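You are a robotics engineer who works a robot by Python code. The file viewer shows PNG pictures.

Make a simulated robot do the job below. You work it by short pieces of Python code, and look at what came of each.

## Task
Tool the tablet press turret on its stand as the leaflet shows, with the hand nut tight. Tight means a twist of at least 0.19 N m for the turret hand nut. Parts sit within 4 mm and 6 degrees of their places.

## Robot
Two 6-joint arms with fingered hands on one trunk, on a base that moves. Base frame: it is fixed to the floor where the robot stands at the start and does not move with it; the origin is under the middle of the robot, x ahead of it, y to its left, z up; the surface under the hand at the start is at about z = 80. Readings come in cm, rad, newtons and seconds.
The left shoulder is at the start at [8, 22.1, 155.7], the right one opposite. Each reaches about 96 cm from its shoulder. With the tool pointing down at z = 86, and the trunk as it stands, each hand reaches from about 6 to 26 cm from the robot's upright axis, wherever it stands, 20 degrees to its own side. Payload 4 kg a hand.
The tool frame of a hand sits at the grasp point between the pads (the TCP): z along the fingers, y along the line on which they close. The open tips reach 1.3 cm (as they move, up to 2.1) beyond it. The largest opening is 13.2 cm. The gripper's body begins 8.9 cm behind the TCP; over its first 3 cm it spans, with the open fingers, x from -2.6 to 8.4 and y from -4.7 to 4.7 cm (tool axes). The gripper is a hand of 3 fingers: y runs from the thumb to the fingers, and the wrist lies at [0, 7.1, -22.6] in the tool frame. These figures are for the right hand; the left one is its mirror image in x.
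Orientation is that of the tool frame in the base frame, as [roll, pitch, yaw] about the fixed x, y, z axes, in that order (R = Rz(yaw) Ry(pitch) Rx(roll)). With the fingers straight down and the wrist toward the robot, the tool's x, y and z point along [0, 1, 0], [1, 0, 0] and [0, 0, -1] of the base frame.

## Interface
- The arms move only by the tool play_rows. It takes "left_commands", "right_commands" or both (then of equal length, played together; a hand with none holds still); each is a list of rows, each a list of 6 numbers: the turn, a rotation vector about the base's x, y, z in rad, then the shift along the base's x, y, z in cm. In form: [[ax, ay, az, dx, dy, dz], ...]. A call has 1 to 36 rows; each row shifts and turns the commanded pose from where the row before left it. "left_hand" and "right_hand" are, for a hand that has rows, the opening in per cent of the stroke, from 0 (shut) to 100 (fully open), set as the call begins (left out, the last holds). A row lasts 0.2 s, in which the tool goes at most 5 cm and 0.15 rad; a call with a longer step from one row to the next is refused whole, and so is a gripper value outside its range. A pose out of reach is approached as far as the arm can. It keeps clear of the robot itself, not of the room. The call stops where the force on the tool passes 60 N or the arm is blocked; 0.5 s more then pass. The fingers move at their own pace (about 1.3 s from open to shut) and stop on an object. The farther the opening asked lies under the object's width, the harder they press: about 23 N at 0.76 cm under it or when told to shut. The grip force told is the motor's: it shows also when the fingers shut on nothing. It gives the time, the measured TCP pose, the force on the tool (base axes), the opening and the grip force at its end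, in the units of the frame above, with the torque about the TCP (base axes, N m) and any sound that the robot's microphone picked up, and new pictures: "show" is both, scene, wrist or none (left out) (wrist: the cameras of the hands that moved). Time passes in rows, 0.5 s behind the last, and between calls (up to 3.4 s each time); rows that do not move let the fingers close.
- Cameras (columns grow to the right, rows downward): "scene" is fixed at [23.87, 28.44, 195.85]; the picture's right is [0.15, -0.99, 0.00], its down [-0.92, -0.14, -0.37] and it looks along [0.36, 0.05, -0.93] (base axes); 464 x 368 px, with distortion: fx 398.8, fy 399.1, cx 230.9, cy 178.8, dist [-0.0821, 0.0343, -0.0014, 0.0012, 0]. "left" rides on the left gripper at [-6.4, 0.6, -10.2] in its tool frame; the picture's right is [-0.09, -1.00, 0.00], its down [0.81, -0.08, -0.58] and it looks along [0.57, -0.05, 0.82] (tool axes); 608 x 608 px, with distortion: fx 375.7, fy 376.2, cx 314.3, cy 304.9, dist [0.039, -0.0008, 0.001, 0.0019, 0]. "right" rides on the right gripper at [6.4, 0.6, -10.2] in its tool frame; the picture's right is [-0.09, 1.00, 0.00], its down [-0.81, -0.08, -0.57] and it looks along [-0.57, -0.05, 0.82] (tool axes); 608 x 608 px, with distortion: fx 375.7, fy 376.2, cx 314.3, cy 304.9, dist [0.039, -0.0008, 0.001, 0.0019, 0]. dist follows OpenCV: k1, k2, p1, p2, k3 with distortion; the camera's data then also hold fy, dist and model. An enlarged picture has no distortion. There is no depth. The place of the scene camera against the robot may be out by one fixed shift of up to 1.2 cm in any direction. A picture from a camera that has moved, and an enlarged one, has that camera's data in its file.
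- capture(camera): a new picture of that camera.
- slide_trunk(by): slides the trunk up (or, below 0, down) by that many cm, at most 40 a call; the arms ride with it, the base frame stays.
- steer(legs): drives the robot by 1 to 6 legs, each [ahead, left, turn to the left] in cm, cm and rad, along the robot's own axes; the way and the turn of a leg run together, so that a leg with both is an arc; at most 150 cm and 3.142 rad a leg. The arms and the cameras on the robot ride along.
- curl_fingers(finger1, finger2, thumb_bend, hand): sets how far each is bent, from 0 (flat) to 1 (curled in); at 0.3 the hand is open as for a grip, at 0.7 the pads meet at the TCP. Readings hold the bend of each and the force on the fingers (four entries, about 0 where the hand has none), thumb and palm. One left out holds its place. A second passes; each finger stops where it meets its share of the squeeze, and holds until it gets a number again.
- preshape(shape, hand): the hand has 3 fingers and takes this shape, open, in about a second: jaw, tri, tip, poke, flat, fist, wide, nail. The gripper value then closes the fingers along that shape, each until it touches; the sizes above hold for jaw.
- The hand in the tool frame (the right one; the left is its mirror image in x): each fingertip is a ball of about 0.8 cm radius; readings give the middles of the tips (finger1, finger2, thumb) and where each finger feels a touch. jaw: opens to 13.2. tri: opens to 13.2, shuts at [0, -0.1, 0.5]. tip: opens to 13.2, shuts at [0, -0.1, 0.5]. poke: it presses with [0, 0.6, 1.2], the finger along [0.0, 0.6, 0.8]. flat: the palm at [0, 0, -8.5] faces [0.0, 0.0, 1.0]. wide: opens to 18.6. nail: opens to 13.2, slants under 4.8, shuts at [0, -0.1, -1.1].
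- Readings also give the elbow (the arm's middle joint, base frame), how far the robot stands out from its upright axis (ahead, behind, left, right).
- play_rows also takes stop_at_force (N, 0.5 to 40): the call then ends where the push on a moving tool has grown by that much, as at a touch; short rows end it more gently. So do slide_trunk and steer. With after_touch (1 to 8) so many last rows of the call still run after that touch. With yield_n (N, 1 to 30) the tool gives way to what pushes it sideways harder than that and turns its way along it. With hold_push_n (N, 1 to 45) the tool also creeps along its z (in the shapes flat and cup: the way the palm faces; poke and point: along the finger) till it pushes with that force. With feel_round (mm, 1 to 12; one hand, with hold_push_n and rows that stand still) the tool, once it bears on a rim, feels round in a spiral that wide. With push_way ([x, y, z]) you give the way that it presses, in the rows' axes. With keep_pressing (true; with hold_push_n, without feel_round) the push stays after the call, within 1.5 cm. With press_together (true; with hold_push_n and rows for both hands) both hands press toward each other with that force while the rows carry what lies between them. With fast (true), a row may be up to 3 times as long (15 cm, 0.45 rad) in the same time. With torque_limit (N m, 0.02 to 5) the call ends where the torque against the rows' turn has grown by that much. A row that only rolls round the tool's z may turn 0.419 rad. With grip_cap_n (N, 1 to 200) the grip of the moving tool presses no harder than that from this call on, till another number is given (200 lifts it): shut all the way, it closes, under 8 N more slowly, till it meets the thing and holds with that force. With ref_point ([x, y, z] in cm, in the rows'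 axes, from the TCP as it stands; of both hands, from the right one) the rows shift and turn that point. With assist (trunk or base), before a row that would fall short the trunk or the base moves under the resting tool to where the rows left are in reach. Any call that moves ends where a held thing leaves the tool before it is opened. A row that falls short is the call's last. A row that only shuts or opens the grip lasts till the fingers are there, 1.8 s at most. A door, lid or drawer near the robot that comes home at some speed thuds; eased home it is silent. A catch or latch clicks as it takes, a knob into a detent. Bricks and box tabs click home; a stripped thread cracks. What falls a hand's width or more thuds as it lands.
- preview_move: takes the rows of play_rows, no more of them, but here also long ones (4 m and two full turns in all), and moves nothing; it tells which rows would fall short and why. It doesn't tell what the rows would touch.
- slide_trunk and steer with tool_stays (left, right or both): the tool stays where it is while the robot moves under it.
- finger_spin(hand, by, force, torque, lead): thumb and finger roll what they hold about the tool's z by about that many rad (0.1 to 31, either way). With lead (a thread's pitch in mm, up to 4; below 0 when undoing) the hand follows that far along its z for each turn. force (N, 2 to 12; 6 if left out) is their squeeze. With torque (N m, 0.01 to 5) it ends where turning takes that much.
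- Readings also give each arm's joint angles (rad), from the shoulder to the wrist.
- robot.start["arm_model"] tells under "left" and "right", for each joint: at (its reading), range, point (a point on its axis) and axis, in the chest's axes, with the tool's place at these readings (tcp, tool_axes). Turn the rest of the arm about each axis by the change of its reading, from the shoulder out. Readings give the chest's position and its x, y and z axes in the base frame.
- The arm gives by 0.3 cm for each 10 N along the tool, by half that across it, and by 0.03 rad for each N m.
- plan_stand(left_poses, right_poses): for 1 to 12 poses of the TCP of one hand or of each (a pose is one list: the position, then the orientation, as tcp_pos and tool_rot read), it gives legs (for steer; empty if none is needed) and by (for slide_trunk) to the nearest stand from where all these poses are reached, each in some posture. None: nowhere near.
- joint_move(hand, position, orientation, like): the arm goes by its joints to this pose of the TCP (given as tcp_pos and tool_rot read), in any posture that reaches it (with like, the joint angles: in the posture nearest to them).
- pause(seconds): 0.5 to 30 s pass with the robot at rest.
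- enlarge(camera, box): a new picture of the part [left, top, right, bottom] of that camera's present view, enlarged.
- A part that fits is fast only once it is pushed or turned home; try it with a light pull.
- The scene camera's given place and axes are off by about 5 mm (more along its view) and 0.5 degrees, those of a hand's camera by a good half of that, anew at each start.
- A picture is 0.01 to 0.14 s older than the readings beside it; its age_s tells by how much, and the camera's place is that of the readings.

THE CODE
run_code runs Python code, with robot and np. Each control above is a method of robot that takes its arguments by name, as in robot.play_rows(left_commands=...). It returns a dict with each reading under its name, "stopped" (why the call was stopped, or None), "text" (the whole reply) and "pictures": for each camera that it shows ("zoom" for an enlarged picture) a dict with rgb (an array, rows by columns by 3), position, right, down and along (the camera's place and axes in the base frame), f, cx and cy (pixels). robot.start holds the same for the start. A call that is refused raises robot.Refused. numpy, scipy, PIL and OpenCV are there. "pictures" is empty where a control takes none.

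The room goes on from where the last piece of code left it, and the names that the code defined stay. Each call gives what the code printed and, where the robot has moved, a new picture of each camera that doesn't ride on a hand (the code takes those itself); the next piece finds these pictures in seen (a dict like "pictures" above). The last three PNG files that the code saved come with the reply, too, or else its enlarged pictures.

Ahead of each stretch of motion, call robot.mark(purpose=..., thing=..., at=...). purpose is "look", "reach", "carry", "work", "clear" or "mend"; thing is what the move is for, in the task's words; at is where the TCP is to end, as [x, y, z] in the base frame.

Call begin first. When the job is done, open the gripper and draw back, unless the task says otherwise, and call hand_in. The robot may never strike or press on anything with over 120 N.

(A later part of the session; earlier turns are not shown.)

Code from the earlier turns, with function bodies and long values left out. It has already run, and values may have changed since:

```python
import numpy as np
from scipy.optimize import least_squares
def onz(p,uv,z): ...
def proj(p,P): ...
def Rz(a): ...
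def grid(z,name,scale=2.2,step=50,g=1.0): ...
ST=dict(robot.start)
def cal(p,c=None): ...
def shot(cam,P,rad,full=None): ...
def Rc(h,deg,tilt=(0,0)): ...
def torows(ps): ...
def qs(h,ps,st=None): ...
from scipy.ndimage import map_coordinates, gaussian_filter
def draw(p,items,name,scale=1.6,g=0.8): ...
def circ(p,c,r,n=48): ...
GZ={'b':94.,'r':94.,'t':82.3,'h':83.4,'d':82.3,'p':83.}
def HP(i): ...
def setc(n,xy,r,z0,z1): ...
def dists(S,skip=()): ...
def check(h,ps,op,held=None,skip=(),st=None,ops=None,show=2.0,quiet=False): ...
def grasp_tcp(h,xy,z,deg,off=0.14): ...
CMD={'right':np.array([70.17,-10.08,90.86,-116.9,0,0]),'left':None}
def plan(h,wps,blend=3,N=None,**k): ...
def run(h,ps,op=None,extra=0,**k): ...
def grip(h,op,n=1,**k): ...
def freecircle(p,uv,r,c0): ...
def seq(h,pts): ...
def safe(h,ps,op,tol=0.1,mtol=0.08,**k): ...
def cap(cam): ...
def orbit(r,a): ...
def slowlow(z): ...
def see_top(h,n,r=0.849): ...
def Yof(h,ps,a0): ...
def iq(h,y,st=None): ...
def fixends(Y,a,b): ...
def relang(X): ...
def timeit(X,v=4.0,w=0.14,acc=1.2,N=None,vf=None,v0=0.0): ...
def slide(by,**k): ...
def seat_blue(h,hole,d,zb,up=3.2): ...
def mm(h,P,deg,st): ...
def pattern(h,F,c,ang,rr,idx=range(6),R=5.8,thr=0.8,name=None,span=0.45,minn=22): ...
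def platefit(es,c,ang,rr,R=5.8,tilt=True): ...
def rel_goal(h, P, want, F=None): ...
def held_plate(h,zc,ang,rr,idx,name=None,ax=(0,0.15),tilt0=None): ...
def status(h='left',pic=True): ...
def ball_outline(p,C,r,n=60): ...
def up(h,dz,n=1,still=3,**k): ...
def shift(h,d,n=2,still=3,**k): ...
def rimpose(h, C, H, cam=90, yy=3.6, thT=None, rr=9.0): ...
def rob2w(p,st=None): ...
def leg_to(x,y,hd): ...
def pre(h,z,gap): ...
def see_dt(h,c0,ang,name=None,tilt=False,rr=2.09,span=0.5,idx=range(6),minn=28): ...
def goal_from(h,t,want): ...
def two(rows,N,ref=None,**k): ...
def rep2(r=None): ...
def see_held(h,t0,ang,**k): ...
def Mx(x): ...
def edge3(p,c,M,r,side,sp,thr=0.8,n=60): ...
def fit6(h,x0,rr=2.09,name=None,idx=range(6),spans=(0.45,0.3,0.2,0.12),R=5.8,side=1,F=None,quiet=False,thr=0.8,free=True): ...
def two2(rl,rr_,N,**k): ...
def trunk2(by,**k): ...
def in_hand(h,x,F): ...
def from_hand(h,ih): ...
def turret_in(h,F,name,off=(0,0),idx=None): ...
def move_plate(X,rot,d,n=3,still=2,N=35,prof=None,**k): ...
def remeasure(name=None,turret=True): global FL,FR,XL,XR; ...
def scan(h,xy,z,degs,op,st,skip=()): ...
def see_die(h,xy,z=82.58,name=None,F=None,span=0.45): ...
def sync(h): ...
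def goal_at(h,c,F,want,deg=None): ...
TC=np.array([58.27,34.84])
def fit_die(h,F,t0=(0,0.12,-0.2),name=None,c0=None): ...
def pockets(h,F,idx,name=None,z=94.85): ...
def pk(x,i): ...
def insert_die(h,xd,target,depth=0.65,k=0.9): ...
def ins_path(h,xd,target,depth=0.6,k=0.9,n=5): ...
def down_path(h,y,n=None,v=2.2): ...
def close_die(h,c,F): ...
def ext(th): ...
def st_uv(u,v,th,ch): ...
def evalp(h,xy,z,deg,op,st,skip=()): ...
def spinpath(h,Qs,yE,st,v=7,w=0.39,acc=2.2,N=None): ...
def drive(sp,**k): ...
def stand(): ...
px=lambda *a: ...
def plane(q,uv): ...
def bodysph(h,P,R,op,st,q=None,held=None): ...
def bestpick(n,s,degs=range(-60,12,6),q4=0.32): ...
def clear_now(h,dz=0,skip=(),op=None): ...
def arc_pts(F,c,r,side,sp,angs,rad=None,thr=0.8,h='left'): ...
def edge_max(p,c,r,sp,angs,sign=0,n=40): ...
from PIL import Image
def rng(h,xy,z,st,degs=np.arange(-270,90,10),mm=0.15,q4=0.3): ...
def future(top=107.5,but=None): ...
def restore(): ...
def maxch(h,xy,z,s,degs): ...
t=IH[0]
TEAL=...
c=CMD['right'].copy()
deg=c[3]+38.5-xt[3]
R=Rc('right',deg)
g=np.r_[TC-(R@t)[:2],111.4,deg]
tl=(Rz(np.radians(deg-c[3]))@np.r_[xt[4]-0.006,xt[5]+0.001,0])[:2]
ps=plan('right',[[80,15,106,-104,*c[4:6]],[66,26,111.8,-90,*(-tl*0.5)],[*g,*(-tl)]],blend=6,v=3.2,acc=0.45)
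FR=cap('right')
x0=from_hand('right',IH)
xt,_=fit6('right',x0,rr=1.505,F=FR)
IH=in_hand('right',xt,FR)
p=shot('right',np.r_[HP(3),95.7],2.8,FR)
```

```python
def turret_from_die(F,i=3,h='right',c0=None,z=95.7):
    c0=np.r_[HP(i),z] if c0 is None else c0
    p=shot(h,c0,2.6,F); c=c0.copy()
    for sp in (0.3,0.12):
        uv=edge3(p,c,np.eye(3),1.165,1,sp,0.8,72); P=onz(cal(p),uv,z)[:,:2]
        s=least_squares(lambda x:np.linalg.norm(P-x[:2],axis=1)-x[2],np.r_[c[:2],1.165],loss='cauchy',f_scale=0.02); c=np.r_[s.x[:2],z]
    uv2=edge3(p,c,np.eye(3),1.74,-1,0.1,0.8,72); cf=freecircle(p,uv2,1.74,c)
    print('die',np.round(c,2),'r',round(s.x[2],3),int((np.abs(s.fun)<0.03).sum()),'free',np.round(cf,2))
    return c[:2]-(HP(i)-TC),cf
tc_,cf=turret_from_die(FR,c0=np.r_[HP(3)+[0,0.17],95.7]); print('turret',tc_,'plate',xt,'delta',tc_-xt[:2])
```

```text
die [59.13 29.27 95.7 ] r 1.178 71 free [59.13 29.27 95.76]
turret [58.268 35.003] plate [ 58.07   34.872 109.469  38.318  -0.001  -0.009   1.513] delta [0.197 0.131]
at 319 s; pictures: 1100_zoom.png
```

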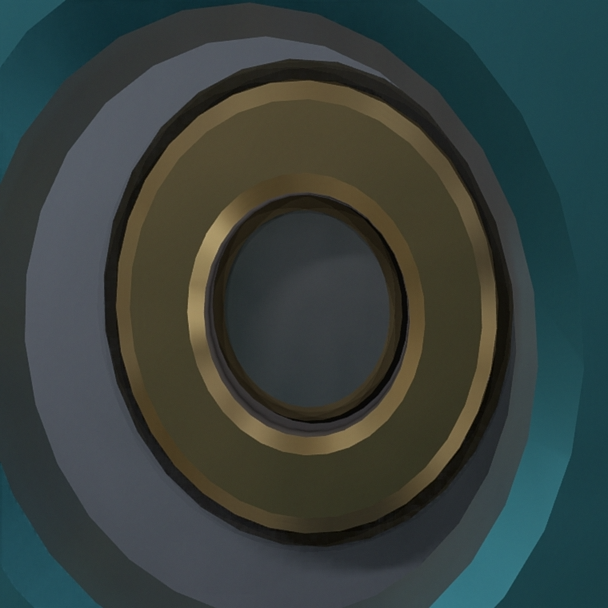

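```python
c=CMD['right'].copy(); dz=(xt[2]-2.1)-105.6
y=c+[0.21,0.13,-dz,0.18,0.001,0.009]
ps=seq('right',[c+(y-c)*np.array([a,a,b,a,a,a]) for a,b in((0.5,0.15),(0.9,0.45),(1,0.8),(1,1))])
r=run('right',ps,stop_at_force=5)
FR=cap('right'); xt,_=fit6('right',from_hand('right',IH),rr=1.505,F=FR,spans=(0.3,0.2,0.12,0.1)); IH=in_hand('right',xt,FR)
tc_,cf=turret_from_die(FR,c0=np.r_[HP(3)+[0,0.1],95.7]); print('turret',tc_,'delta',tc_-xt[:2],'height over die',xt[2]-cf[2]); grid(FR,'a.png',1.3)
```

```text
t 320.1 stop None right tcp [58.38, 34.88, 109.42] cam -83.3 z-axis [-0.021 -0.018 -1.   ] F [0.9, 0.0, -12.5] T [-0.02, -0.03, -0.01] open 3.0 grip 22.7 q [-0.813, 0.314, 0.0, 1.621, -0.499, -1.47, -2.367] chest 157.95
  >> right joints allow a turn about the tool's z of: [1.047, -0.524]
  >> stops so far: 1, the hardest at 88 N
   err [-0.262  0.053 -0.211  0.033 -0.009  0.001]
right centre [ 58.18  34.89 107.77] ang 38.75 tilt [-0.006  0.001] r 1.513 inl [26, 52, 5, 55, 51, 57] | in hand [-0.21  0.1   1.68] [0.009 0.021]
die [59.06 29.23 95.7 ] r 1.182 70 free [59.06 29.23 95.85]
turret [58.202 34.964] delta [0.018 0.075] height over die 11.914824956440498
at 320 s; pictures: scene, a.png
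```

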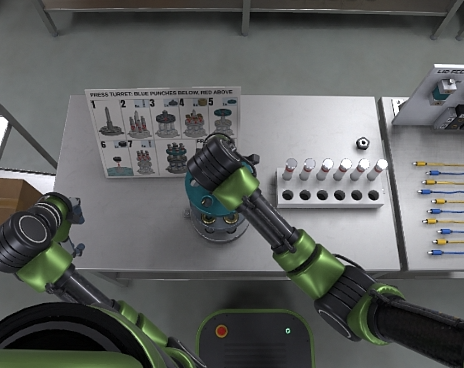

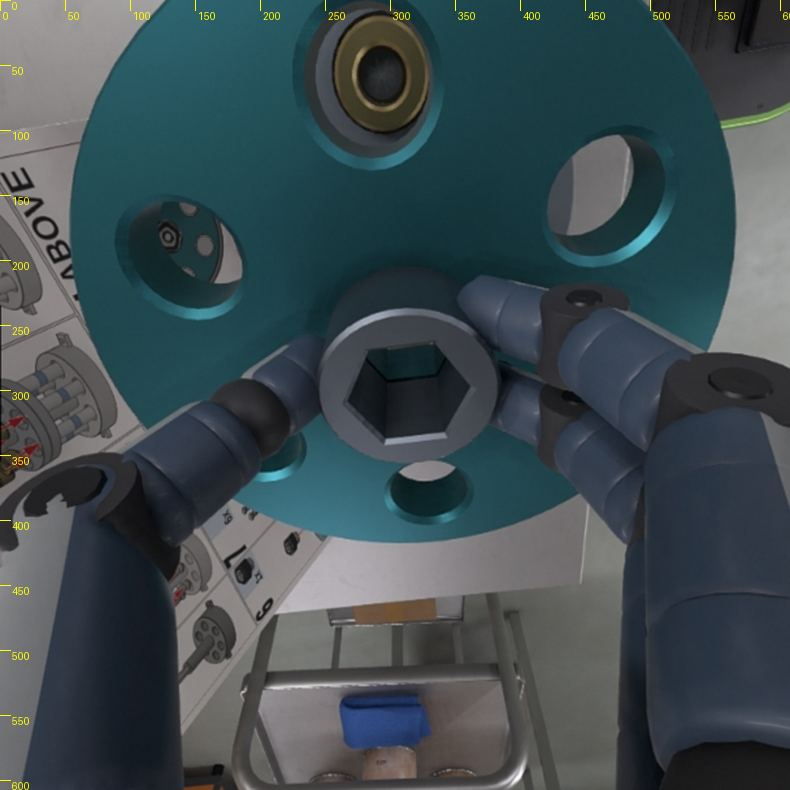

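```python
c=CMD['right'].copy(); y=c+[0.02,0.065,0,-0.2,0.005,0]
ps=seq('right',[y-[0,0,d,0,0,0] for d in (0.1,0.35,0.65,1.0,1.5,2.0,2.5,3.0,3.5,4.0,4.4,4.75,5.0,5.2,5.4)])
r=run('right',ps,stop_at_force=6); print(ST['right_finger forces'],ST['right_fingertips'])
FR=cap('right'); xt,_=fit6('right',from_hand('right',IH),rr=1.505,F=FR,spans=(0.4,0.3,0.2,0.12,0.1)); IH=in_hand('right',xt,FR); grid(FR,'a.png',1.3)
tc_,cf=turret_from_die(FR,c0=np.r_[HP(3)+[0,0.1],95.7]); print('turret',tc_,'delta',tc_-xt[:2],'height over die',xt[2]-cf[2])
```

```text
t 323.8 stop stopped in row 15 (right hand): the force on the tool changed by as much as was asked; the commanded pose now lies on the row's line, as far along as the tool got right tcp [58.4, 34.87, 104.46] cam -83.8 z-axis [-0.025 -0.009 -1.   ] F [-1.4, -0.3, -9.1] T [0.01, -0.02, -0.02] open 3.0 grip 23.0 q [-0.812, 0.291, 0.0, 1.511, -0.508, -1.354, -2.293] chest 157.94
  >> right joints allow a turn about the tool's z of: [1.222, -0.524]
  >> stops so far: 1, the hardest at 88 N
  >> stopped in row 15 (right hand): the force on the tool changed by as much as was asked; the commanded pose now lies on the row's line, as far along as the tool got
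[9.4, 12.2, 0.2, 0.1, 18.7, 0.0] [[1.21, 2.04, 0.48], [-1.22, 2.27, 0.44], [-0.05, -2.08, 0.3]]
right centre [ 58.21  35.04 102.93] ang 38.16 tilt [ 0.001 -0.   ] r 1.514 inl [26, 52, 9, 57, 53, 59] | in hand [-0.22  0.09  1.7 ] [0.008 0.025]
die [59.07 29.28 95.7 ] r 1.185 72 free [59.08 29.3  95.68]
turret [58.204 35.019] delta [-0.01  -0.022] height over die 7.246082494174715
at 324 s; pictures: scene, a.png
```

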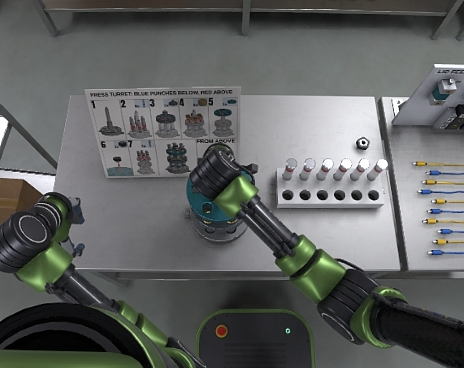

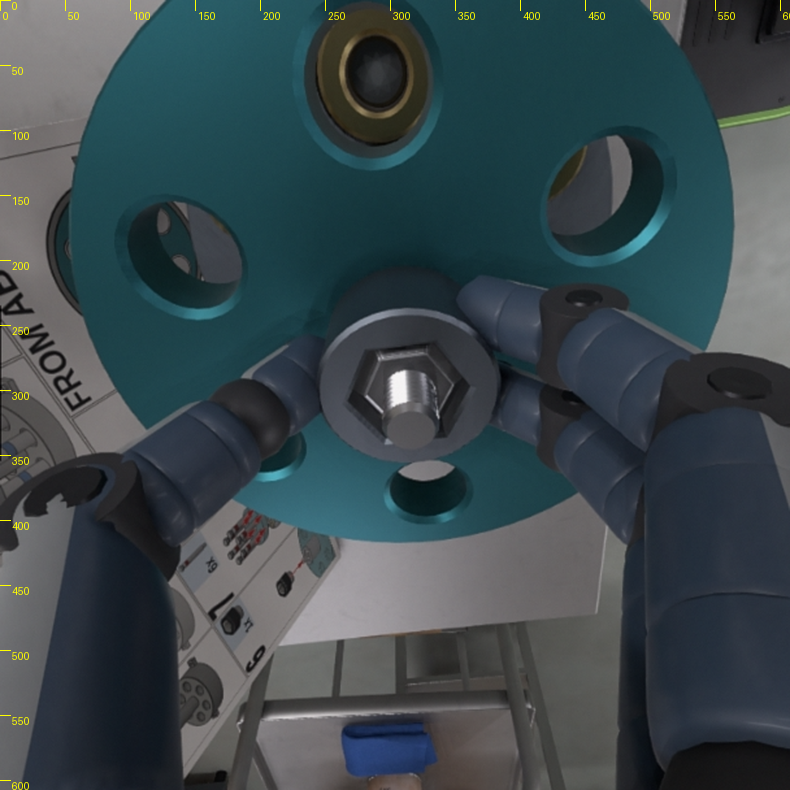

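```python
robot.mark(purpose='clear',thing='teal guide plate',at=[float(v) for v in CMD['right'][:3]])
r=grip('right',5.6)
FR=cap('right'); xt,_=fit6('right',xt,rr=1.505,F=FR,spans=(0.4,0.3,0.2,0.12,0.1)); grid(FR,'a.png',1.3)
tc_,cf=turret_from_die(FR,c0=np.r_[HP(3)+[0,0.1],95.7]); print('turret',tc_,'delta',tc_-xt[:2],'height over die',xt[2]-cf[2])
p=shot('right',np.r_[xt[:2],106],2.4,FR); grid(p,'b.png',1.5)
```

```text
t 325.0 stop None right tcp [58.41, 34.88, 104.49] cam -83.8 z-axis [-0.025 -0.009 -1.   ] F [0.2, -0.2, -0.2] T [-0.01, -0.02, 0.01] open 5.52 grip 0.2 q [-0.81, 0.293, 0.0, 1.51, -0.508, -1.353, -2.292] chest 158.03
  >> right joints allow a turn about the tool's z of: [1.222, -0.524]
  >> stops so far: 1, the hardest at 88 N
   tips [[1.2, 3.55, 0.48], [-1.23, 3.61, 0.53], [-0.04, -3.61, 0.39]] ff [0.0, 0.0, 0.1, 0.0, 0.0, 0.0] meanF [-0.34, -0.45, -2.27]
right centre [ 58.22  35.04 102.93] ang 38.16 tilt [ 0.001 -0.   ] r 1.514 inl [35, 54, 19, 60, 52, 58] | in hand [-0.21  0.11  1.73] [0.007 0.024]
die [59.07 29.28 95.7 ] r 1.185 71 free [59.08 29.3  95.71]
turret [58.206 35.019] delta [-0.01  -0.022] height over die 7.224179706030469
at 325 s; pictures: scene, a.png, b.png
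```

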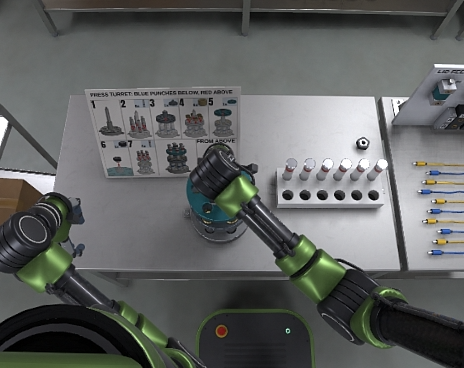

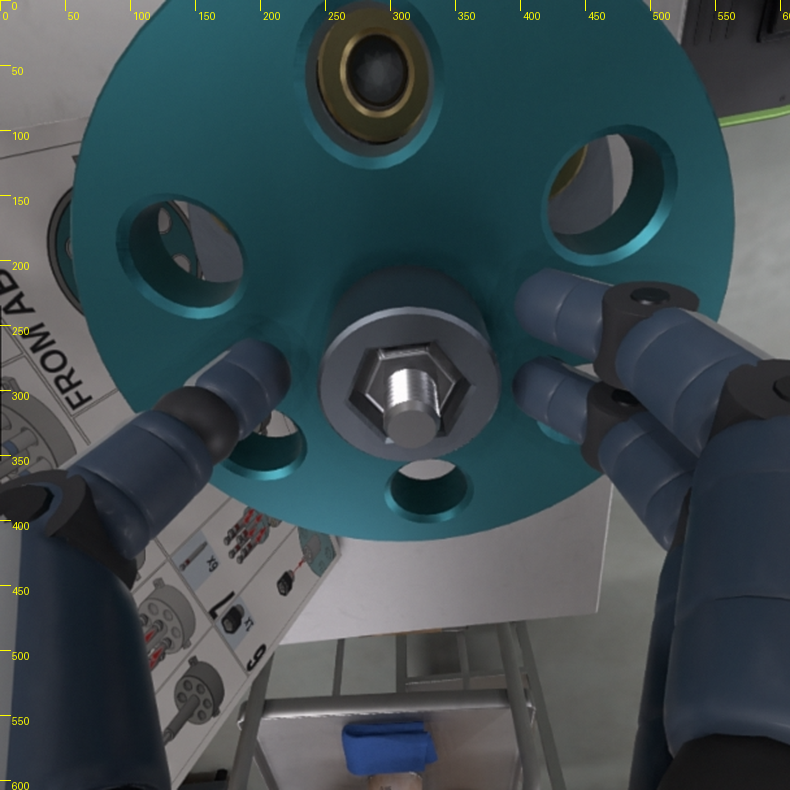

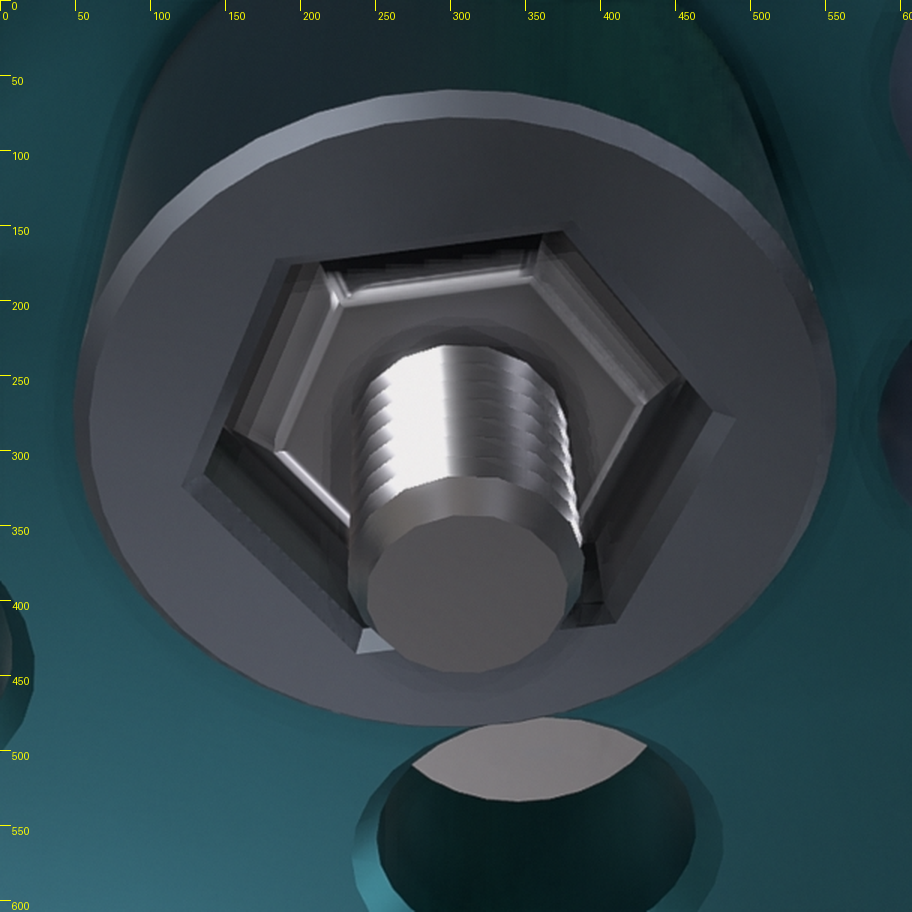

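```python
q=cal(p); ax=xt[:2]
def z_on_axis(uv):
    best=min(((np.linalg.norm(onz(q,np.atleast_2d(uv).astype(float),z)[:,:2].mean(0)-ax),z) for z in np.arange(104,108,0.01))); P=onz(q,np.atleast_2d(uv).astype(float),best[1])[:,:2]
    return round(best[1],2),round(best[0],3),np.round(np.linalg.norm(P-ax,axis=1),2)
def ring_z(uv):
    s=least_squares(lambda x:np.linalg.norm(onz(q,uv,x[0])[:,:2]-ax,axis=1)-x[1],[106,1],loss='cauchy',f_scale=0.02); return np.round(s.x,3),np.round(np.median(np.abs(s.fun)),3)
S=1.5
print('hub flat',ring_z(np.array([[450,117],[91,420],[818,400],[220,175],[680,165],[300,135],[600,135]])/S))
print('stud top',ring_z(np.array([[468,516],[367,595],[567,590],[462,672],[400,535],[540,540],[400,655]])/S))
print('bore hex',z_on_axis(np.array([[276,259],[570,222],[738,413],[617,623],[356,654],[182,485]])/S))
print('hex top',ring_z(np.array([[345,307],[530,285],[643,405],[287,453]])/S))
print('thread crest px',[np.round(onz(q,np.array([[470,v]])/S,106)[0],2) for v in (345,476)])
print('teal top',xt[2],GZ if 'GZ' in globals() else '')
```

```text
hub flat (array([105.397,   2.005]), np.float64(0.007))
stud top (array([106.798,   0.494]), np.float64(0.004))
bore hex (np.float64(105.52), np.float64(0.006), array([1.52, 1.52, 1.55, 1.55, 1.55, 1.53]))
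hex top (array([105.409,   1.046]), np.float64(0.007))
thread crest px [array([ 58.17,  34.07, 106.  ]), array([ 58.16,  34.87, 106.  ])]
teal top 102.93133708029104 {'b': np.float64(94.09438483655991), 'r': np.float64(94.08875584544437), 't': np.float64(82.40291514107737), 'h': np.float64(83.7724951041887), 'd': np.float64(82.58253767654801), 'p': np.float64(83.68884344963186)}
at 325 s; pictures: none, as the robot has not moved
```

```python
setc('tealT',TC,8.3,100.6,102.8); setc('tealTh',TC,2.1,100.6,105.35)
p=shot('scene',(88.3,-6.7,82),4); q=cal(p); img=p['rgb'].astype(float).mean(2)
from scipy import ndimage as ndi
zN=82.6; c0=np.array([88.3,-6.7])
xs=np.arange(-3.2,3.2,0.02); X,Y=np.meshgrid(xs,xs,indexing='ij'); W=np.c_[(c0[0]+X).ravel(),(c0[1]+Y).ravel(),np.full(X.size,zN)]; uv=proj(q,W)
top=np.stack([map_coordinates(p['rgb'][...,j].astype(float),[uv[:,1],uv[:,0]],order=1).reshape(X.shape) for j in range(3)],-1)
Image.fromarray(top[::-1,::-1].astype(np.uint8)).resize((800,800)).save('a.png')
g_=top.mean(2); lab,n=ndi.label(ndi.binary_fill_holes(g_>200)&ndi.binary_fill_holes(g_<120)); k=lab[160,160]; m=ndi.binary_fill_holes(lab==k)
cx,cy=X[m].mean(),Y[m].mean(); zc=((X[m]-cx)+1j*(Y[m]-cy)); print('insert centre',c0+[cx,cy],'area r',np.sqrt(m.sum()*4e-4/np.pi),'lobe dir',np.degrees(np.angle((zc**5).sum()))/5)
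st=stand()
for ch in (145,142.5,140): print(ch,scan('right',c0,81.9,range(-150,-95,6),6.0,(*st[:3],ch),('nut','bench')))
print(scan('right',TC,107,range(-140,-45,10),5,st,('hex','stud','tealTh')))
```

```text
insert centre [88.242 -6.83 ] area r 1.1906940131967592 lobe dir 1.289811438343726
145 -150:-- -144:-- -138:-- -132:*0.38/1.3 -126:*0.47/1.1 -120:*0.53/1.1 -114:*0.57/1.4 -108:*0.40/1.8 -102:*0.22/2.3 -96:0.03/2.8
142.5 -150:*0.35/2.6 -144:*0.48/2.1 -138:*0.56/1.6 -132:*0.62/1.3 -126:*0.67/1.1 -120:*0.66/1.1 -114:*0.51/1.4 -108:*0.35/1.8 -102:*0.18/2.3 -96:0.01/2.8
140 -150:*0.59/2.6 -144:*0.66/2.1 -138:*0.72/1.6 -132:*0.76/1.3 -126:*0.73/1.1 -120:*0.60/1.1 -114:*0.46/1.4 -108:*0.31/1.8 -102:*0.15/2.3 -96:-0.01/2.8
-140:0.08/2.9 -130:*0.17/2.9 -120:*0.27/2.9 -110:*0.37/2.9 -100:*0.46/2.9 -90:*0.55/2.9 -80:*0.62/2.9 -70:*0.44/2.9 -60:*0.26/2.9 -50:0.06/2.9
at 325 s; pictures: a.png
```

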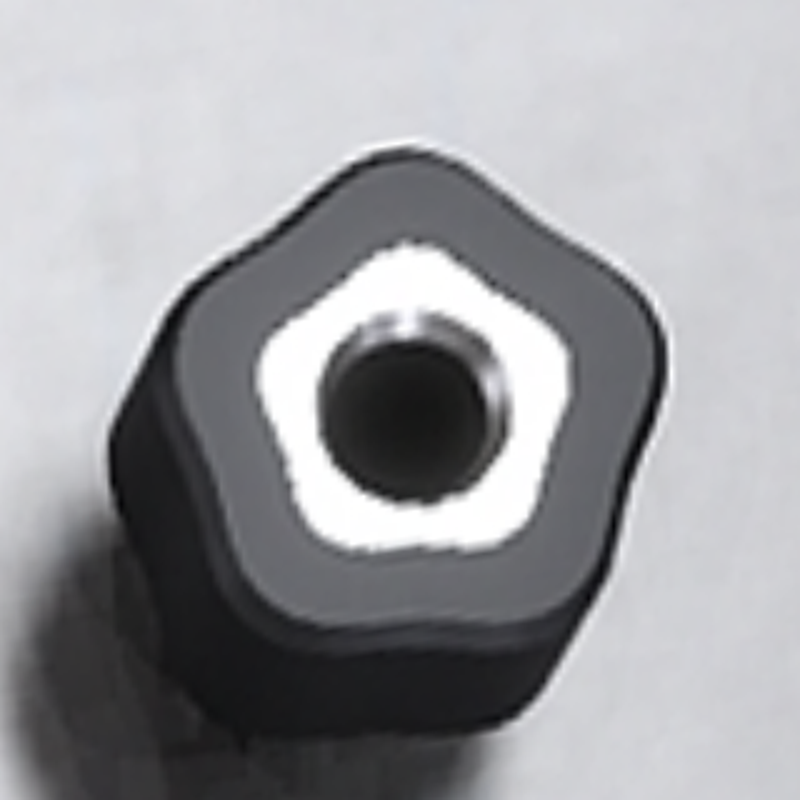

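```python
cN=np.array([88.3,-6.75]); DROP=15.0; g=grasp_tcp('right',cN,82.35+DROP,-124.7,0.1)
R=Rc('right',-124.7); s_=(*st[:3],st[3]-DROP); P=np.r_[g[:2],82.35]; q_=qs('right',[(P,R)],s_)[0]; d=dists(bodysph('right',P,R,6,s_,q_),('nut','bench')); print(sorted([(round(float(v),2),k) for k,v in d.items()])[:4],q_)
c=CMD['right'].copy()
ps=plan('right',[[c[0],c[1],109.5,c[3],0,0],[70,18,108,-100,0,0],[84,-1,101,-120,0,0],[*g,0,0]],blend=4,v=4.6,acc=1.2); check('right',ps,5.8,skip=('tealTh',),show=4)
```

```text
[(1.07, 'panel'), (4.55, 'rack'), (5.29, 'r5'), (5.42, 'r4')] [ 0.105  0.644  0.     0.734 -0.539 -0.87  -2.245]
right rows 18 joint margin 0.55 at 4.0 elbow min 0.73 max joint step 0.17 near: {'tealT': (0.3, 0.0), 'panel': (1.08, 18.0), 'hex': (1.45, 1.3), 'stud': (1.97, 4.3), 'dthub': (2.96, 0.0)}
at 325 s; pictures: none, as the robot has not moved
```

```python
robot.mark(purpose='reach',thing='turret hand nut',at=[float(g[0]),float(g[1]),82.3])
r=run('right',ps,5.8)
FR=cap('right'); grid(FR,'a.png',1.3); p=shot('right',np.r_[cN,82],3,FR); draw(p,[circ(p,np.r_[cN,82.6],0.75),circ(p,np.r_[cN,82.6],2.05)],'b.png',1.4)
```

```text
t 329.2 stop None right tcp [88.4, -6.97, 97.43] cam -124.4 z-axis [-0.001 -0.006 -1.   ] F [-0.3, -0.4, -0.8] T [0.04, 0.02, 0.0] open 5.8 grip 0.0 q [0.103, 0.641, 0.0, 0.74, -0.545, -0.867, -2.243] chest 157.98
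  >> right joints allow a turn about the tool's z of: [0.349, -0.349]
  >> stops so far: 1, the hardest at 88 N
   err [ 0.018 -0.163  0.08   0.254 -0.006  0.001]
at 329 s; pictures: scene, a.png, b.png
```

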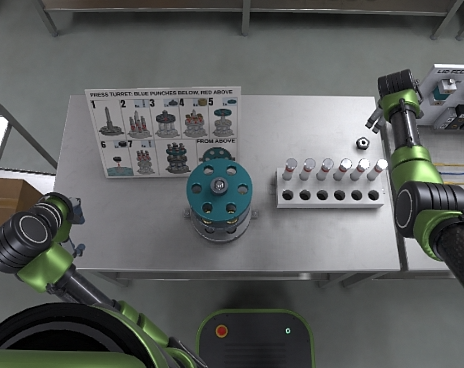

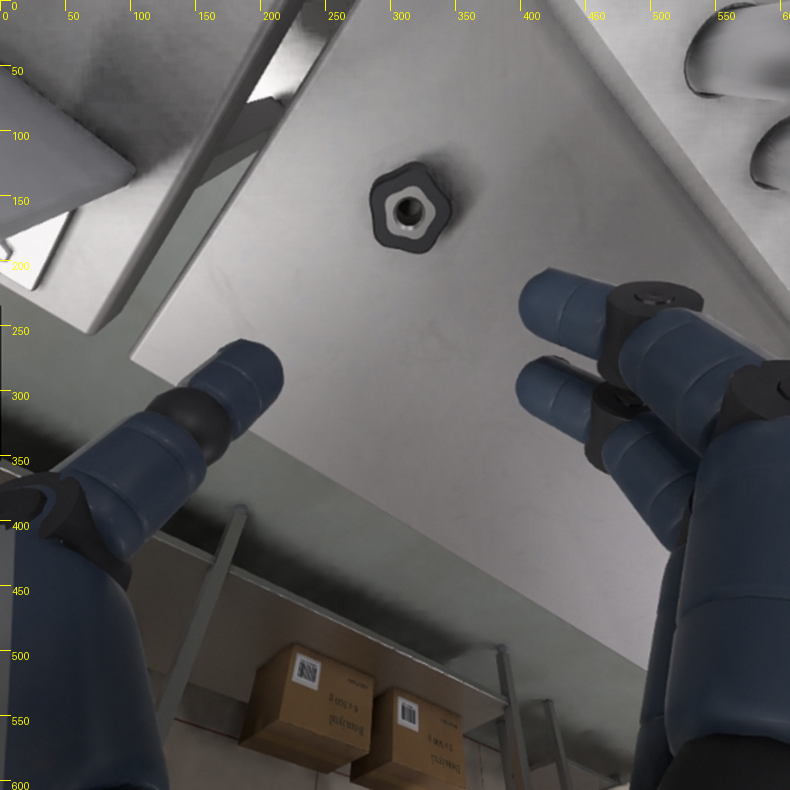

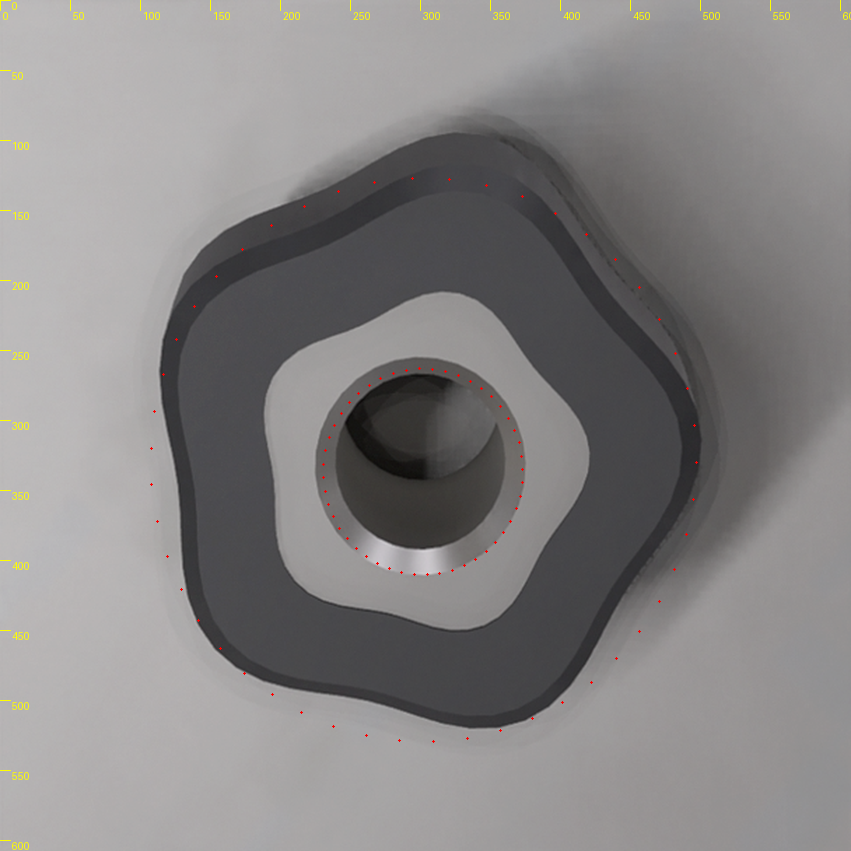

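```python
uvA=edge3(p,np.r_[cN,82.6],np.eye(3),0.79,1,0.13,0.8,72); pA=p
for z in (82.4,82.6,82.8):
    P=onz(cal(pA),uvA,z)[:,:2]; s=least_squares(lambda x:np.linalg.norm(P-x[:2],axis=1)-x[2],np.r_[cN,0.79],loss='cauchy',f_scale=0.02); print(z,np.round(s.x,3))
print(clear_now('right',-14.9,('nut','bench')))
r=slide(-14.9)
FR=cap('right'); grid(FR,'a.png',1.3); p=shot('right',np.r_[cN,82],3,FR)
uvB=edge3(p,np.r_[s.x[:2],82.6],np.eye(3),0.79,1,0.22,0.8,72); draw(p,[uvB],'b.png',1.4)
for z in (82.2,82.4,82.6,82.8):
    P=onz(cal(p),uvB,z)[:,:2]; s=least_squares(lambda x:np.linalg.norm(P-x[:2],axis=1)-x[2],np.r_[cN,0.79],loss='cauchy',f_scale=0.02); print(z,np.round(s.x,3))
```

```text
82.4 [88.325 -6.761  0.797]
82.6 [88.293 -6.799  0.791]
82.8 [88.26  -6.838  0.784]
[(0.99, 'panel'), (4.6, 'rack'), (5.38, 'r5')]
t 331.5 stop None left tcp [39.49, 62.38, 99.12] cam 96.3 z-axis [ 0.003 -0.003 -1.   ] F [0.4, 0.8, 0.8] T [0.0, 0.0, -0.02] open 4.06 grip 0.0 q [0.86, -0.166, 0.0, 2.335, 0.538, -1.672, 2.435] chest 143.25
  >> stops so far: 1, the hardest at 88 N
t 331.5 stop None right tcp [88.4, -6.99, 82.48] cam -124.4 z-axis [-0.001 -0.008 -1.   ] F [-0.4, -0.3, 1.1] T [0.01, 0.0, -0.02] open 5.8 grip 0.1 q [0.101, 0.646, 0.0, 0.728, -0.548, -0.862, -2.238] chest 143.25
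  >> stops so far: 1, the hardest at 88 N
82.2 [88.381 -6.72   0.818]
82.4 [88.302 -6.815  0.802]
82.6 [88.223 -6.91   0.786]
82.8 [88.144 -7.005  0.77 ]
at 332 s; pictures: scene, a.png, b.png
```

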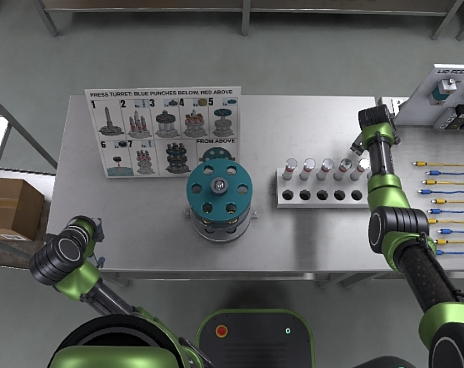

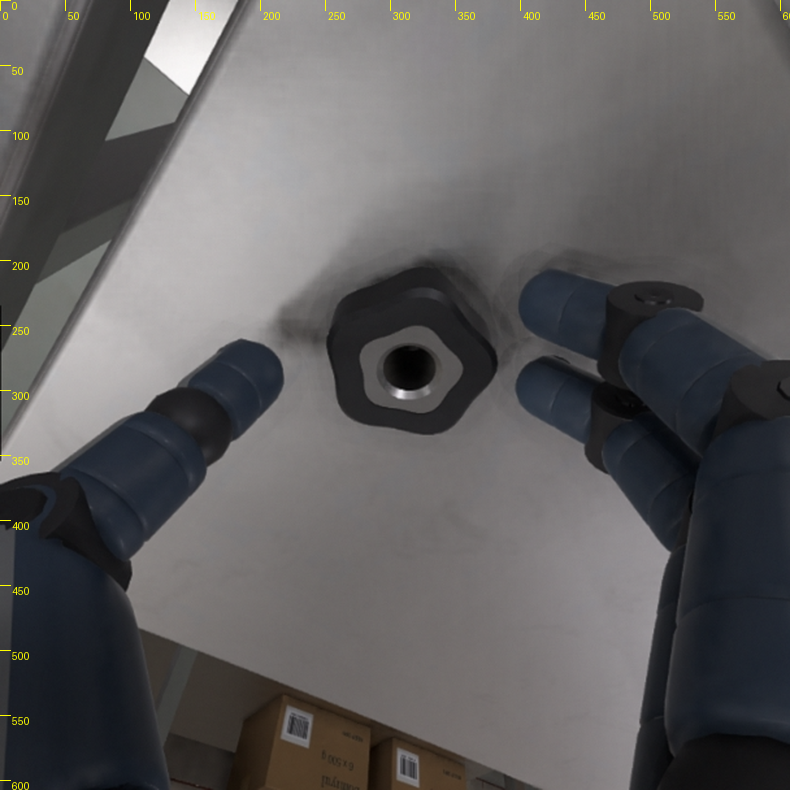

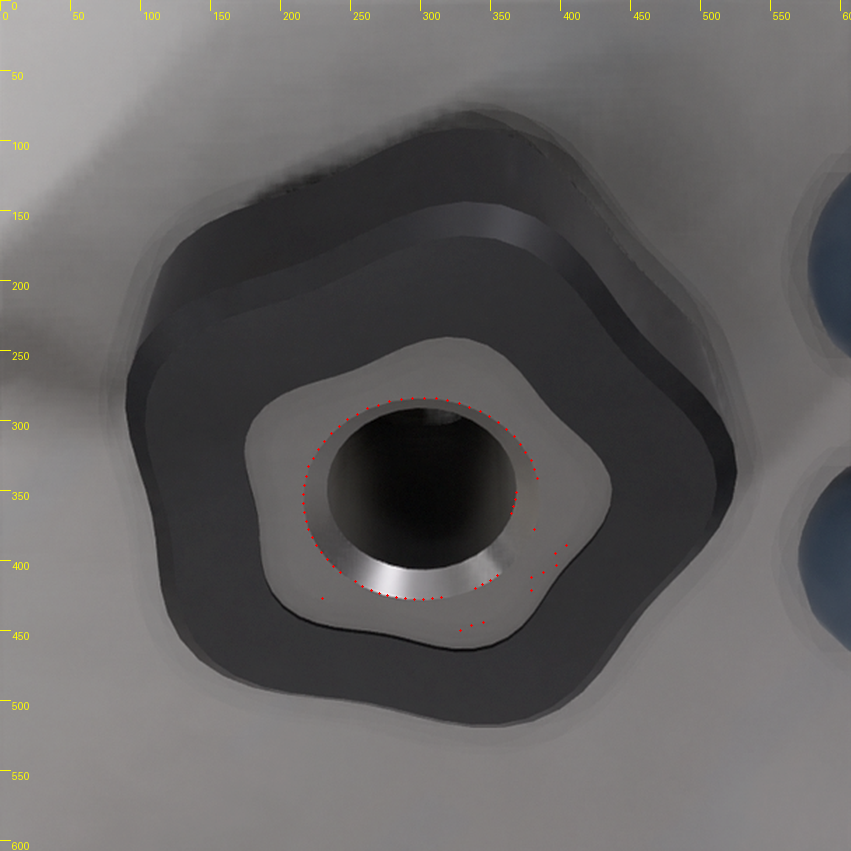

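```python
cN=np.array([88.302,-6.815]); q=cal(p)
for nm,u in (('flat edge',(465,237)),('chamfer low',(465,202)),('line',(465,130)),('bottom',(465,110))):
    print(nm,[ (z,round(float(np.linalg.norm(onz(q,np.array([u])/1.4,z)[0,:2]-cN)),2)) for z in (82.4,82.2,81.5,81.1,80.8,80.5,80.3)])
a=onz(q,np.array([[736,468],[722,470],[718,468],[137,500],[128,410],[465,237],[490,724]])/1.4,82.3)[:,:2]-cN; print(np.round(np.linalg.norm(a,axis=1),2),np.round(np.degrees(np.arctan2(a[:,1],a[:,0]))))
print('in hand',FR['Rt'].T@(np.r_[cN,82.4]-FR['tcp']))
```

```text
flat edge [(82.4, 1.94), (82.2, 1.86), (81.5, 1.57), (81.1, 1.4), (80.8, 1.28), (80.5, 1.16), (80.3, 1.08)]
chamfer low [(82.4, 2.17), (82.2, 2.09), (81.5, 1.81), (81.1, 1.65), (80.8, 1.53), (80.5, 1.42), (80.3, 1.34)]
line [(82.4, 2.61), (82.2, 2.54), (81.5, 2.29), (81.1, 2.15), (80.8, 2.05), (80.5, 1.94), (80.3, 1.87)]
bottom [(82.4, 2.73), (82.2, 2.67), (81.5, 2.43), (81.1, 2.29), (80.8, 2.19), (80.5, 2.09), (80.3, 2.02)]
[2.14 2.05 2.02 1.95 2.05 1.9  2.07] [ 146.  146.  146.  -39.  -59. -138.   65.]
in hand [-0.17   0.175  0.071]
at 332 s; pictures: none, as the robot has not moved
```

```python
y=goal_at('right',np.r_[cN,82.4],FR,[0,0.09,-0.33]); y[4:6]=[0.007,0]; print(y-CMD['right'])
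r=run('right',seq('right',[y,y,y]),2.4,grip_cap_n=12); print(ST['right_finger forces'],ST['right_fingertips'])
def fit_nut(F,t0=(0,0.09,-0.33),name=None,c0=None,h='right'):
    c=F['tcp']+F['Rt']@np.array(t0) if c0 is None else np.array(c0,float); p=shot(h,c,2.4,F); o=np.array(cal(p)['position']); x=np.r_[c,0,0]
    for sp in (0.2,0.1):
        uv=edge3(p,x[:3],np.eye(3),0.8,1,sp,0.6,72); x[:3]=least_squares(lambda x:np.linalg.norm(onz(cal(p),uv,x[2])[:,:2]-x[:2],axis=1)-0.8,x[:3],loss='cauchy',f_scale=0.01).x
    e=np.linalg.norm(onz(cal(p),uv,x[2])[:,:2]-x[:2],axis=1)-0.8
    print('nut top',np.round(x[:3],2),'inl',int((np.abs(e)<0.015).sum()),'in hand',np.round(F['Rt'].T@(x[:3]-F['tcp']),2))
    if name: draw(p,[uv[np.abs(e)<0.015]],name,1.3,g=0.6)
    return x[:3],p
FR=cap('right'); xn,p=fit_nut(FR,name='b.png')
assert ST['right_grip_force']>8 and ST['right_opening']>2.7
robot.mark(purpose='carry',thing='turret hand nut',at=[float(TC[0]),float(TC[1]),108.0])
r=slide(14.9); setc('nut',(0,0),0.1,0,1)
FR=cap('right'); xn,p=fit_nut(FR,name='a.png')
```

```text
[ 0.026  0.188 -0.402  0.     0.007  0.   ]
t 333.3 stop None right tcp [88.36, -6.67, 82.01] cam -124.5 z-axis [ 0.006  0.003 -1.   ] F [0.8, 0.2, -0.3] T [-0.01, 0.03, 0.0] open 3.51 grip 11.8 q [0.101, 0.649, 0.0, 0.71, -0.548, -0.843, -2.224] chest 143.25
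  >> right joints allow a turn about the tool's z of: [0.349, -0.349]
  >> stops so far: 1, the hardest at 88 N
   err [-0.048 -0.051 -0.038  0.196 -0.004 -0.006]
[5.3, 5.4, 0.0, 0.1, 10.5, 0.0] [[1.23, 2.4, 0.57], [-1.16, 2.45, 0.45], [0.0, -2.47, 0.27]]
nut top [88.34 -6.79 82.41] inl 65 in hand [-0.03  0.07 -0.41]
t 335.7 stop None left tcp [39.48, 62.3, 114.03] cam 96.3 z-axis [ 0.003 -0.003 -1.   ] F [0.1, 0.6, -0.7] T [0.0, -0.04, 0.0] open 4.06 grip 0.1 q [0.86, -0.162, 0.0, 2.339, 0.538, -1.679, 2.438] chest 157.86
  >> stops so far: 1, the hardest at 88 N
t 335.7 stop None right tcp [88.44, -6.61, 96.89] cam -124.5 z-axis [ 0.006  0.003 -1.   ] F [0.4, 0.4, -0.5] T [-0.04, 0.03, -0.03] open 3.5 grip 12.4 q [0.101, 0.642, 0.0, 0.728, -0.543, -0.852, -2.231] chest 157.86
  >> stops so far: 1, the hardest at 88 N
nut top [88.35 -6.72 97.35] inl 68 in hand [-0.01  0.07 -0.43]
at 336 s; pictures: scene, b.png, a.png
```

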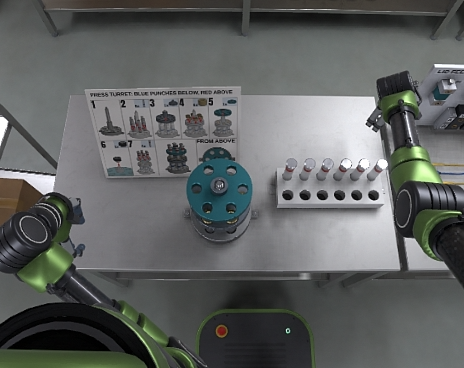

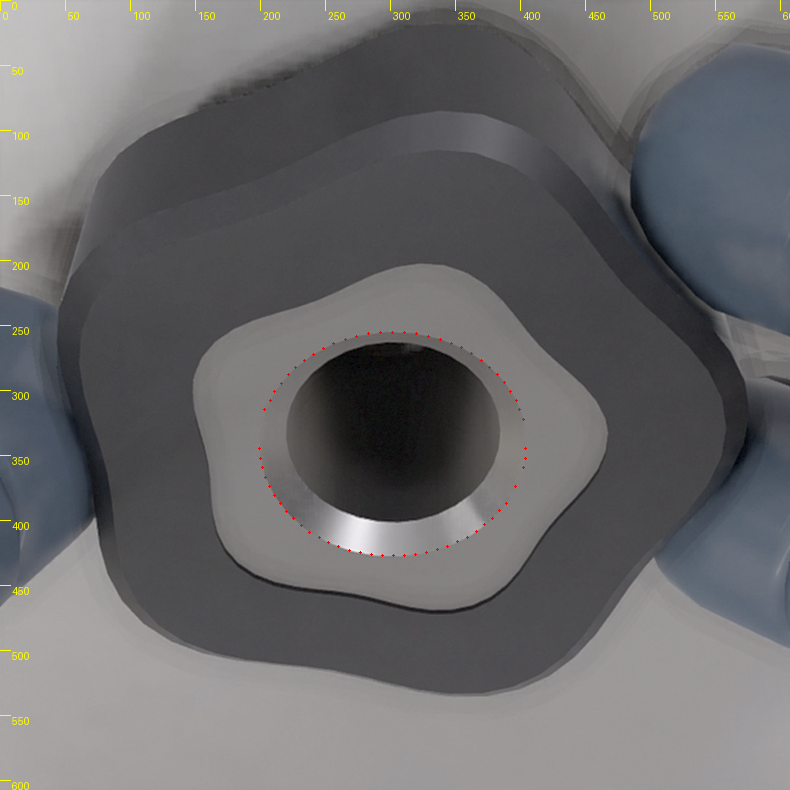

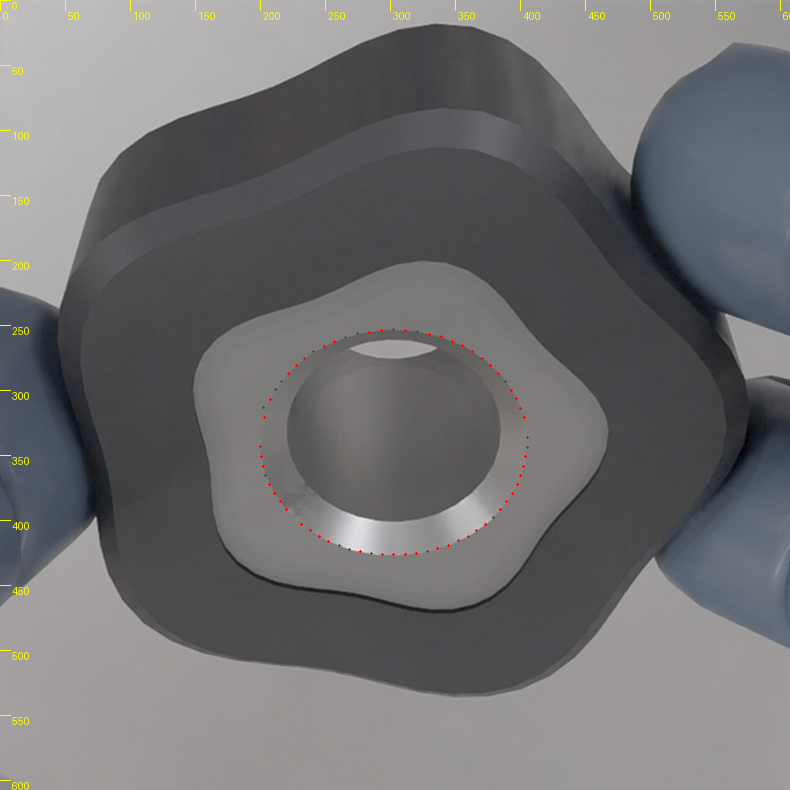

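```python
tN=FR['Rt'].T@(xn-FR['tcp']); NUT=np.array([[tN[0]+1.2*np.cos(a),tN[1]+1.2*np.sin(a),0.75,0.95] for a in np.arange(0,6.28,0.5)]+[[tN[0],tN[1],0.75,0.95]])
TCr=np.array([58.22,34.98]); deg=-62; g=np.r_[TCr-(Rc('right',deg)@tN)[:2]+[0.15,-0.05],109.3,deg]
ps=plan('right',[[84,-1,102,-118,0,0],[68,21,110.5,-85,0,0],[g[0]+0.5,g[1]-0.8,110.8,-63,0,0],[*g,0,0]],blend=4,v=4.4,acc=1.0); safe('right',ps,3.6,held=NUT,show=3)
r=run('right',ps)
FR=cap('right'); xn,p=fit_nut(FR,t0=tN); xt,_=fit6('right',np.r_[TCr,102.85,38.2,0,0],rr=1.505,F=FR,name='a.png',spans=(0.4,0.3,0.2,0.12,0.1)); print('delta',xt[:2]-xn[:2],'nut top over teal',xn[2]-xt[2])
```

```text
right rows 17 joint margin 0.28 at 15.0 elbow min 0.74 max joint step 0.16 near: {'stud': (1.0, 17.0), 'panel': (1.24, 0.0), 'tealTh': (2.25, 17.0), 'hex': (2.35, 17.0)}
t 340.3 stop None right tcp [58.64, 35.01, 109.17] cam -61.8 z-axis [ 0.001  0.003 -1.   ] F [0.4, 0.1, -1.8] T [-0.01, -0.03, 0.02] open 3.45 grip 12.5 q [-0.77, 0.262, 0.0, 1.689, -0.283, -1.304, -2.726] chest 157.93
  >> right joints allow a turn about the tool's z of: [1.396, -0.175]
  >> stops so far: 1, the hardest at 88 N
   err [ 0.203  0.053 -0.13   0.235  0.003 -0.001]
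nut top [ 58.57  34.75 109.54] inl 60 in hand [-0.03  0.07 -0.4 ]
right centre [ 58.33  34.92 102.8 ] ang 38.23 tilt [ 0.    -0.002] r 1.515 inl [48, 11, 10, 58, 55, 60] | in hand [-0.29  0.23  6.34] [-0.002 -0.003]
delta [-0.237  0.168] nut top over teal 6.740119102662305
at 340 s; pictures: scene, a.png
```

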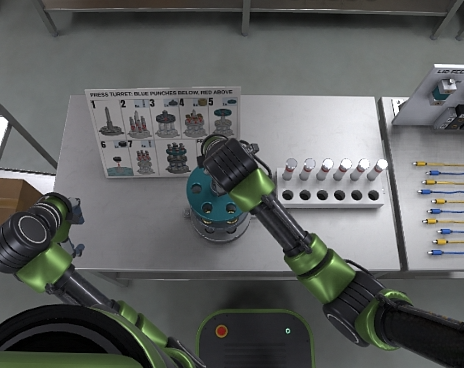

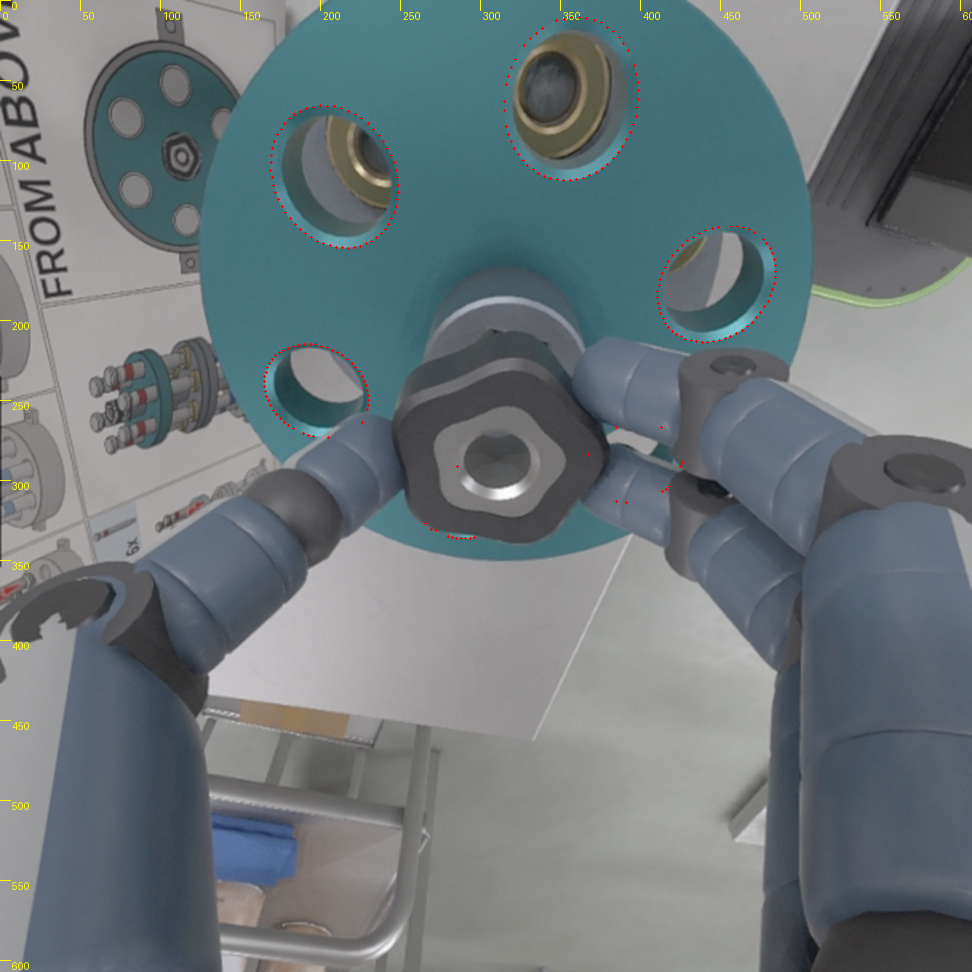

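```python
c=CMD['right'].copy(); y=c+[-0.237,0.168,0,0,0,0]
ps=seq('right',[c+(y-c)*a-[0,0,d,0,0,0] for a,d in ((0.7,0.15),(1,0.4),(1,0.65),(1,0.85),(1,1.05),(1,1.25),(1,1.45),(1,1.65),(1,1.85))])
r=run('right',ps,stop_at_force=3)
def nut_state(name=None,t0=None):
    F=cap('right'); xn,p=fit_nut(F,t0=tN if t0 is None else t0); xt,_=fit6('right',np.r_[TCr+[0.08,-0.05],102.85,38.2,0,0],rr=1.505,F=F,name=name,spans=(0.4,0.3,0.2,0.12,0.1),quiet=True); print('delta',np.round(xt[:2]-xn[:2],3),'nut top over teal',round(xn[2]-xt[2],3),'teal',np.round(xt,2)); return F,xn,xt
FR,xn,xt=nut_state('a.png')
```

```text
t 342.4 stop stopped in row 8 (right hand): the force on the tool changed by as much as was asked; the commanded pose now lies on the row's line, as far along as the tool got right tcp [58.31, 35.04, 108.18] cam -61.8 z-axis [-0.     0.002 -1.   ] F [0.6, -1.3, -0.6] T [-0.03, 0.06, -0.05] open 3.39 grip 12.4 q [-0.777, 0.255, 0.0, 1.667, -0.288, -1.279, -2.712] chest 157.93
  >> right joints allow a turn about the tool's z of: [1.396, -0.175]
  >> stops so far: 1, the hardest at 88 N
  >> stopped in row 8 (right hand): the force on the tool changed by as much as was asked; the commanded pose now lies on the row's line, as far along as the tool got
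nut top [ 58.23  34.9  108.52] inl 56 in hand [-0.03  0.04 -0.39]
delta [0.019 0.023] nut top over teal 5.66 teal [ 58.25  34.92 102.86  38.32   0.     0.     1.51]
at 342 s; pictures: scene, a.png
```

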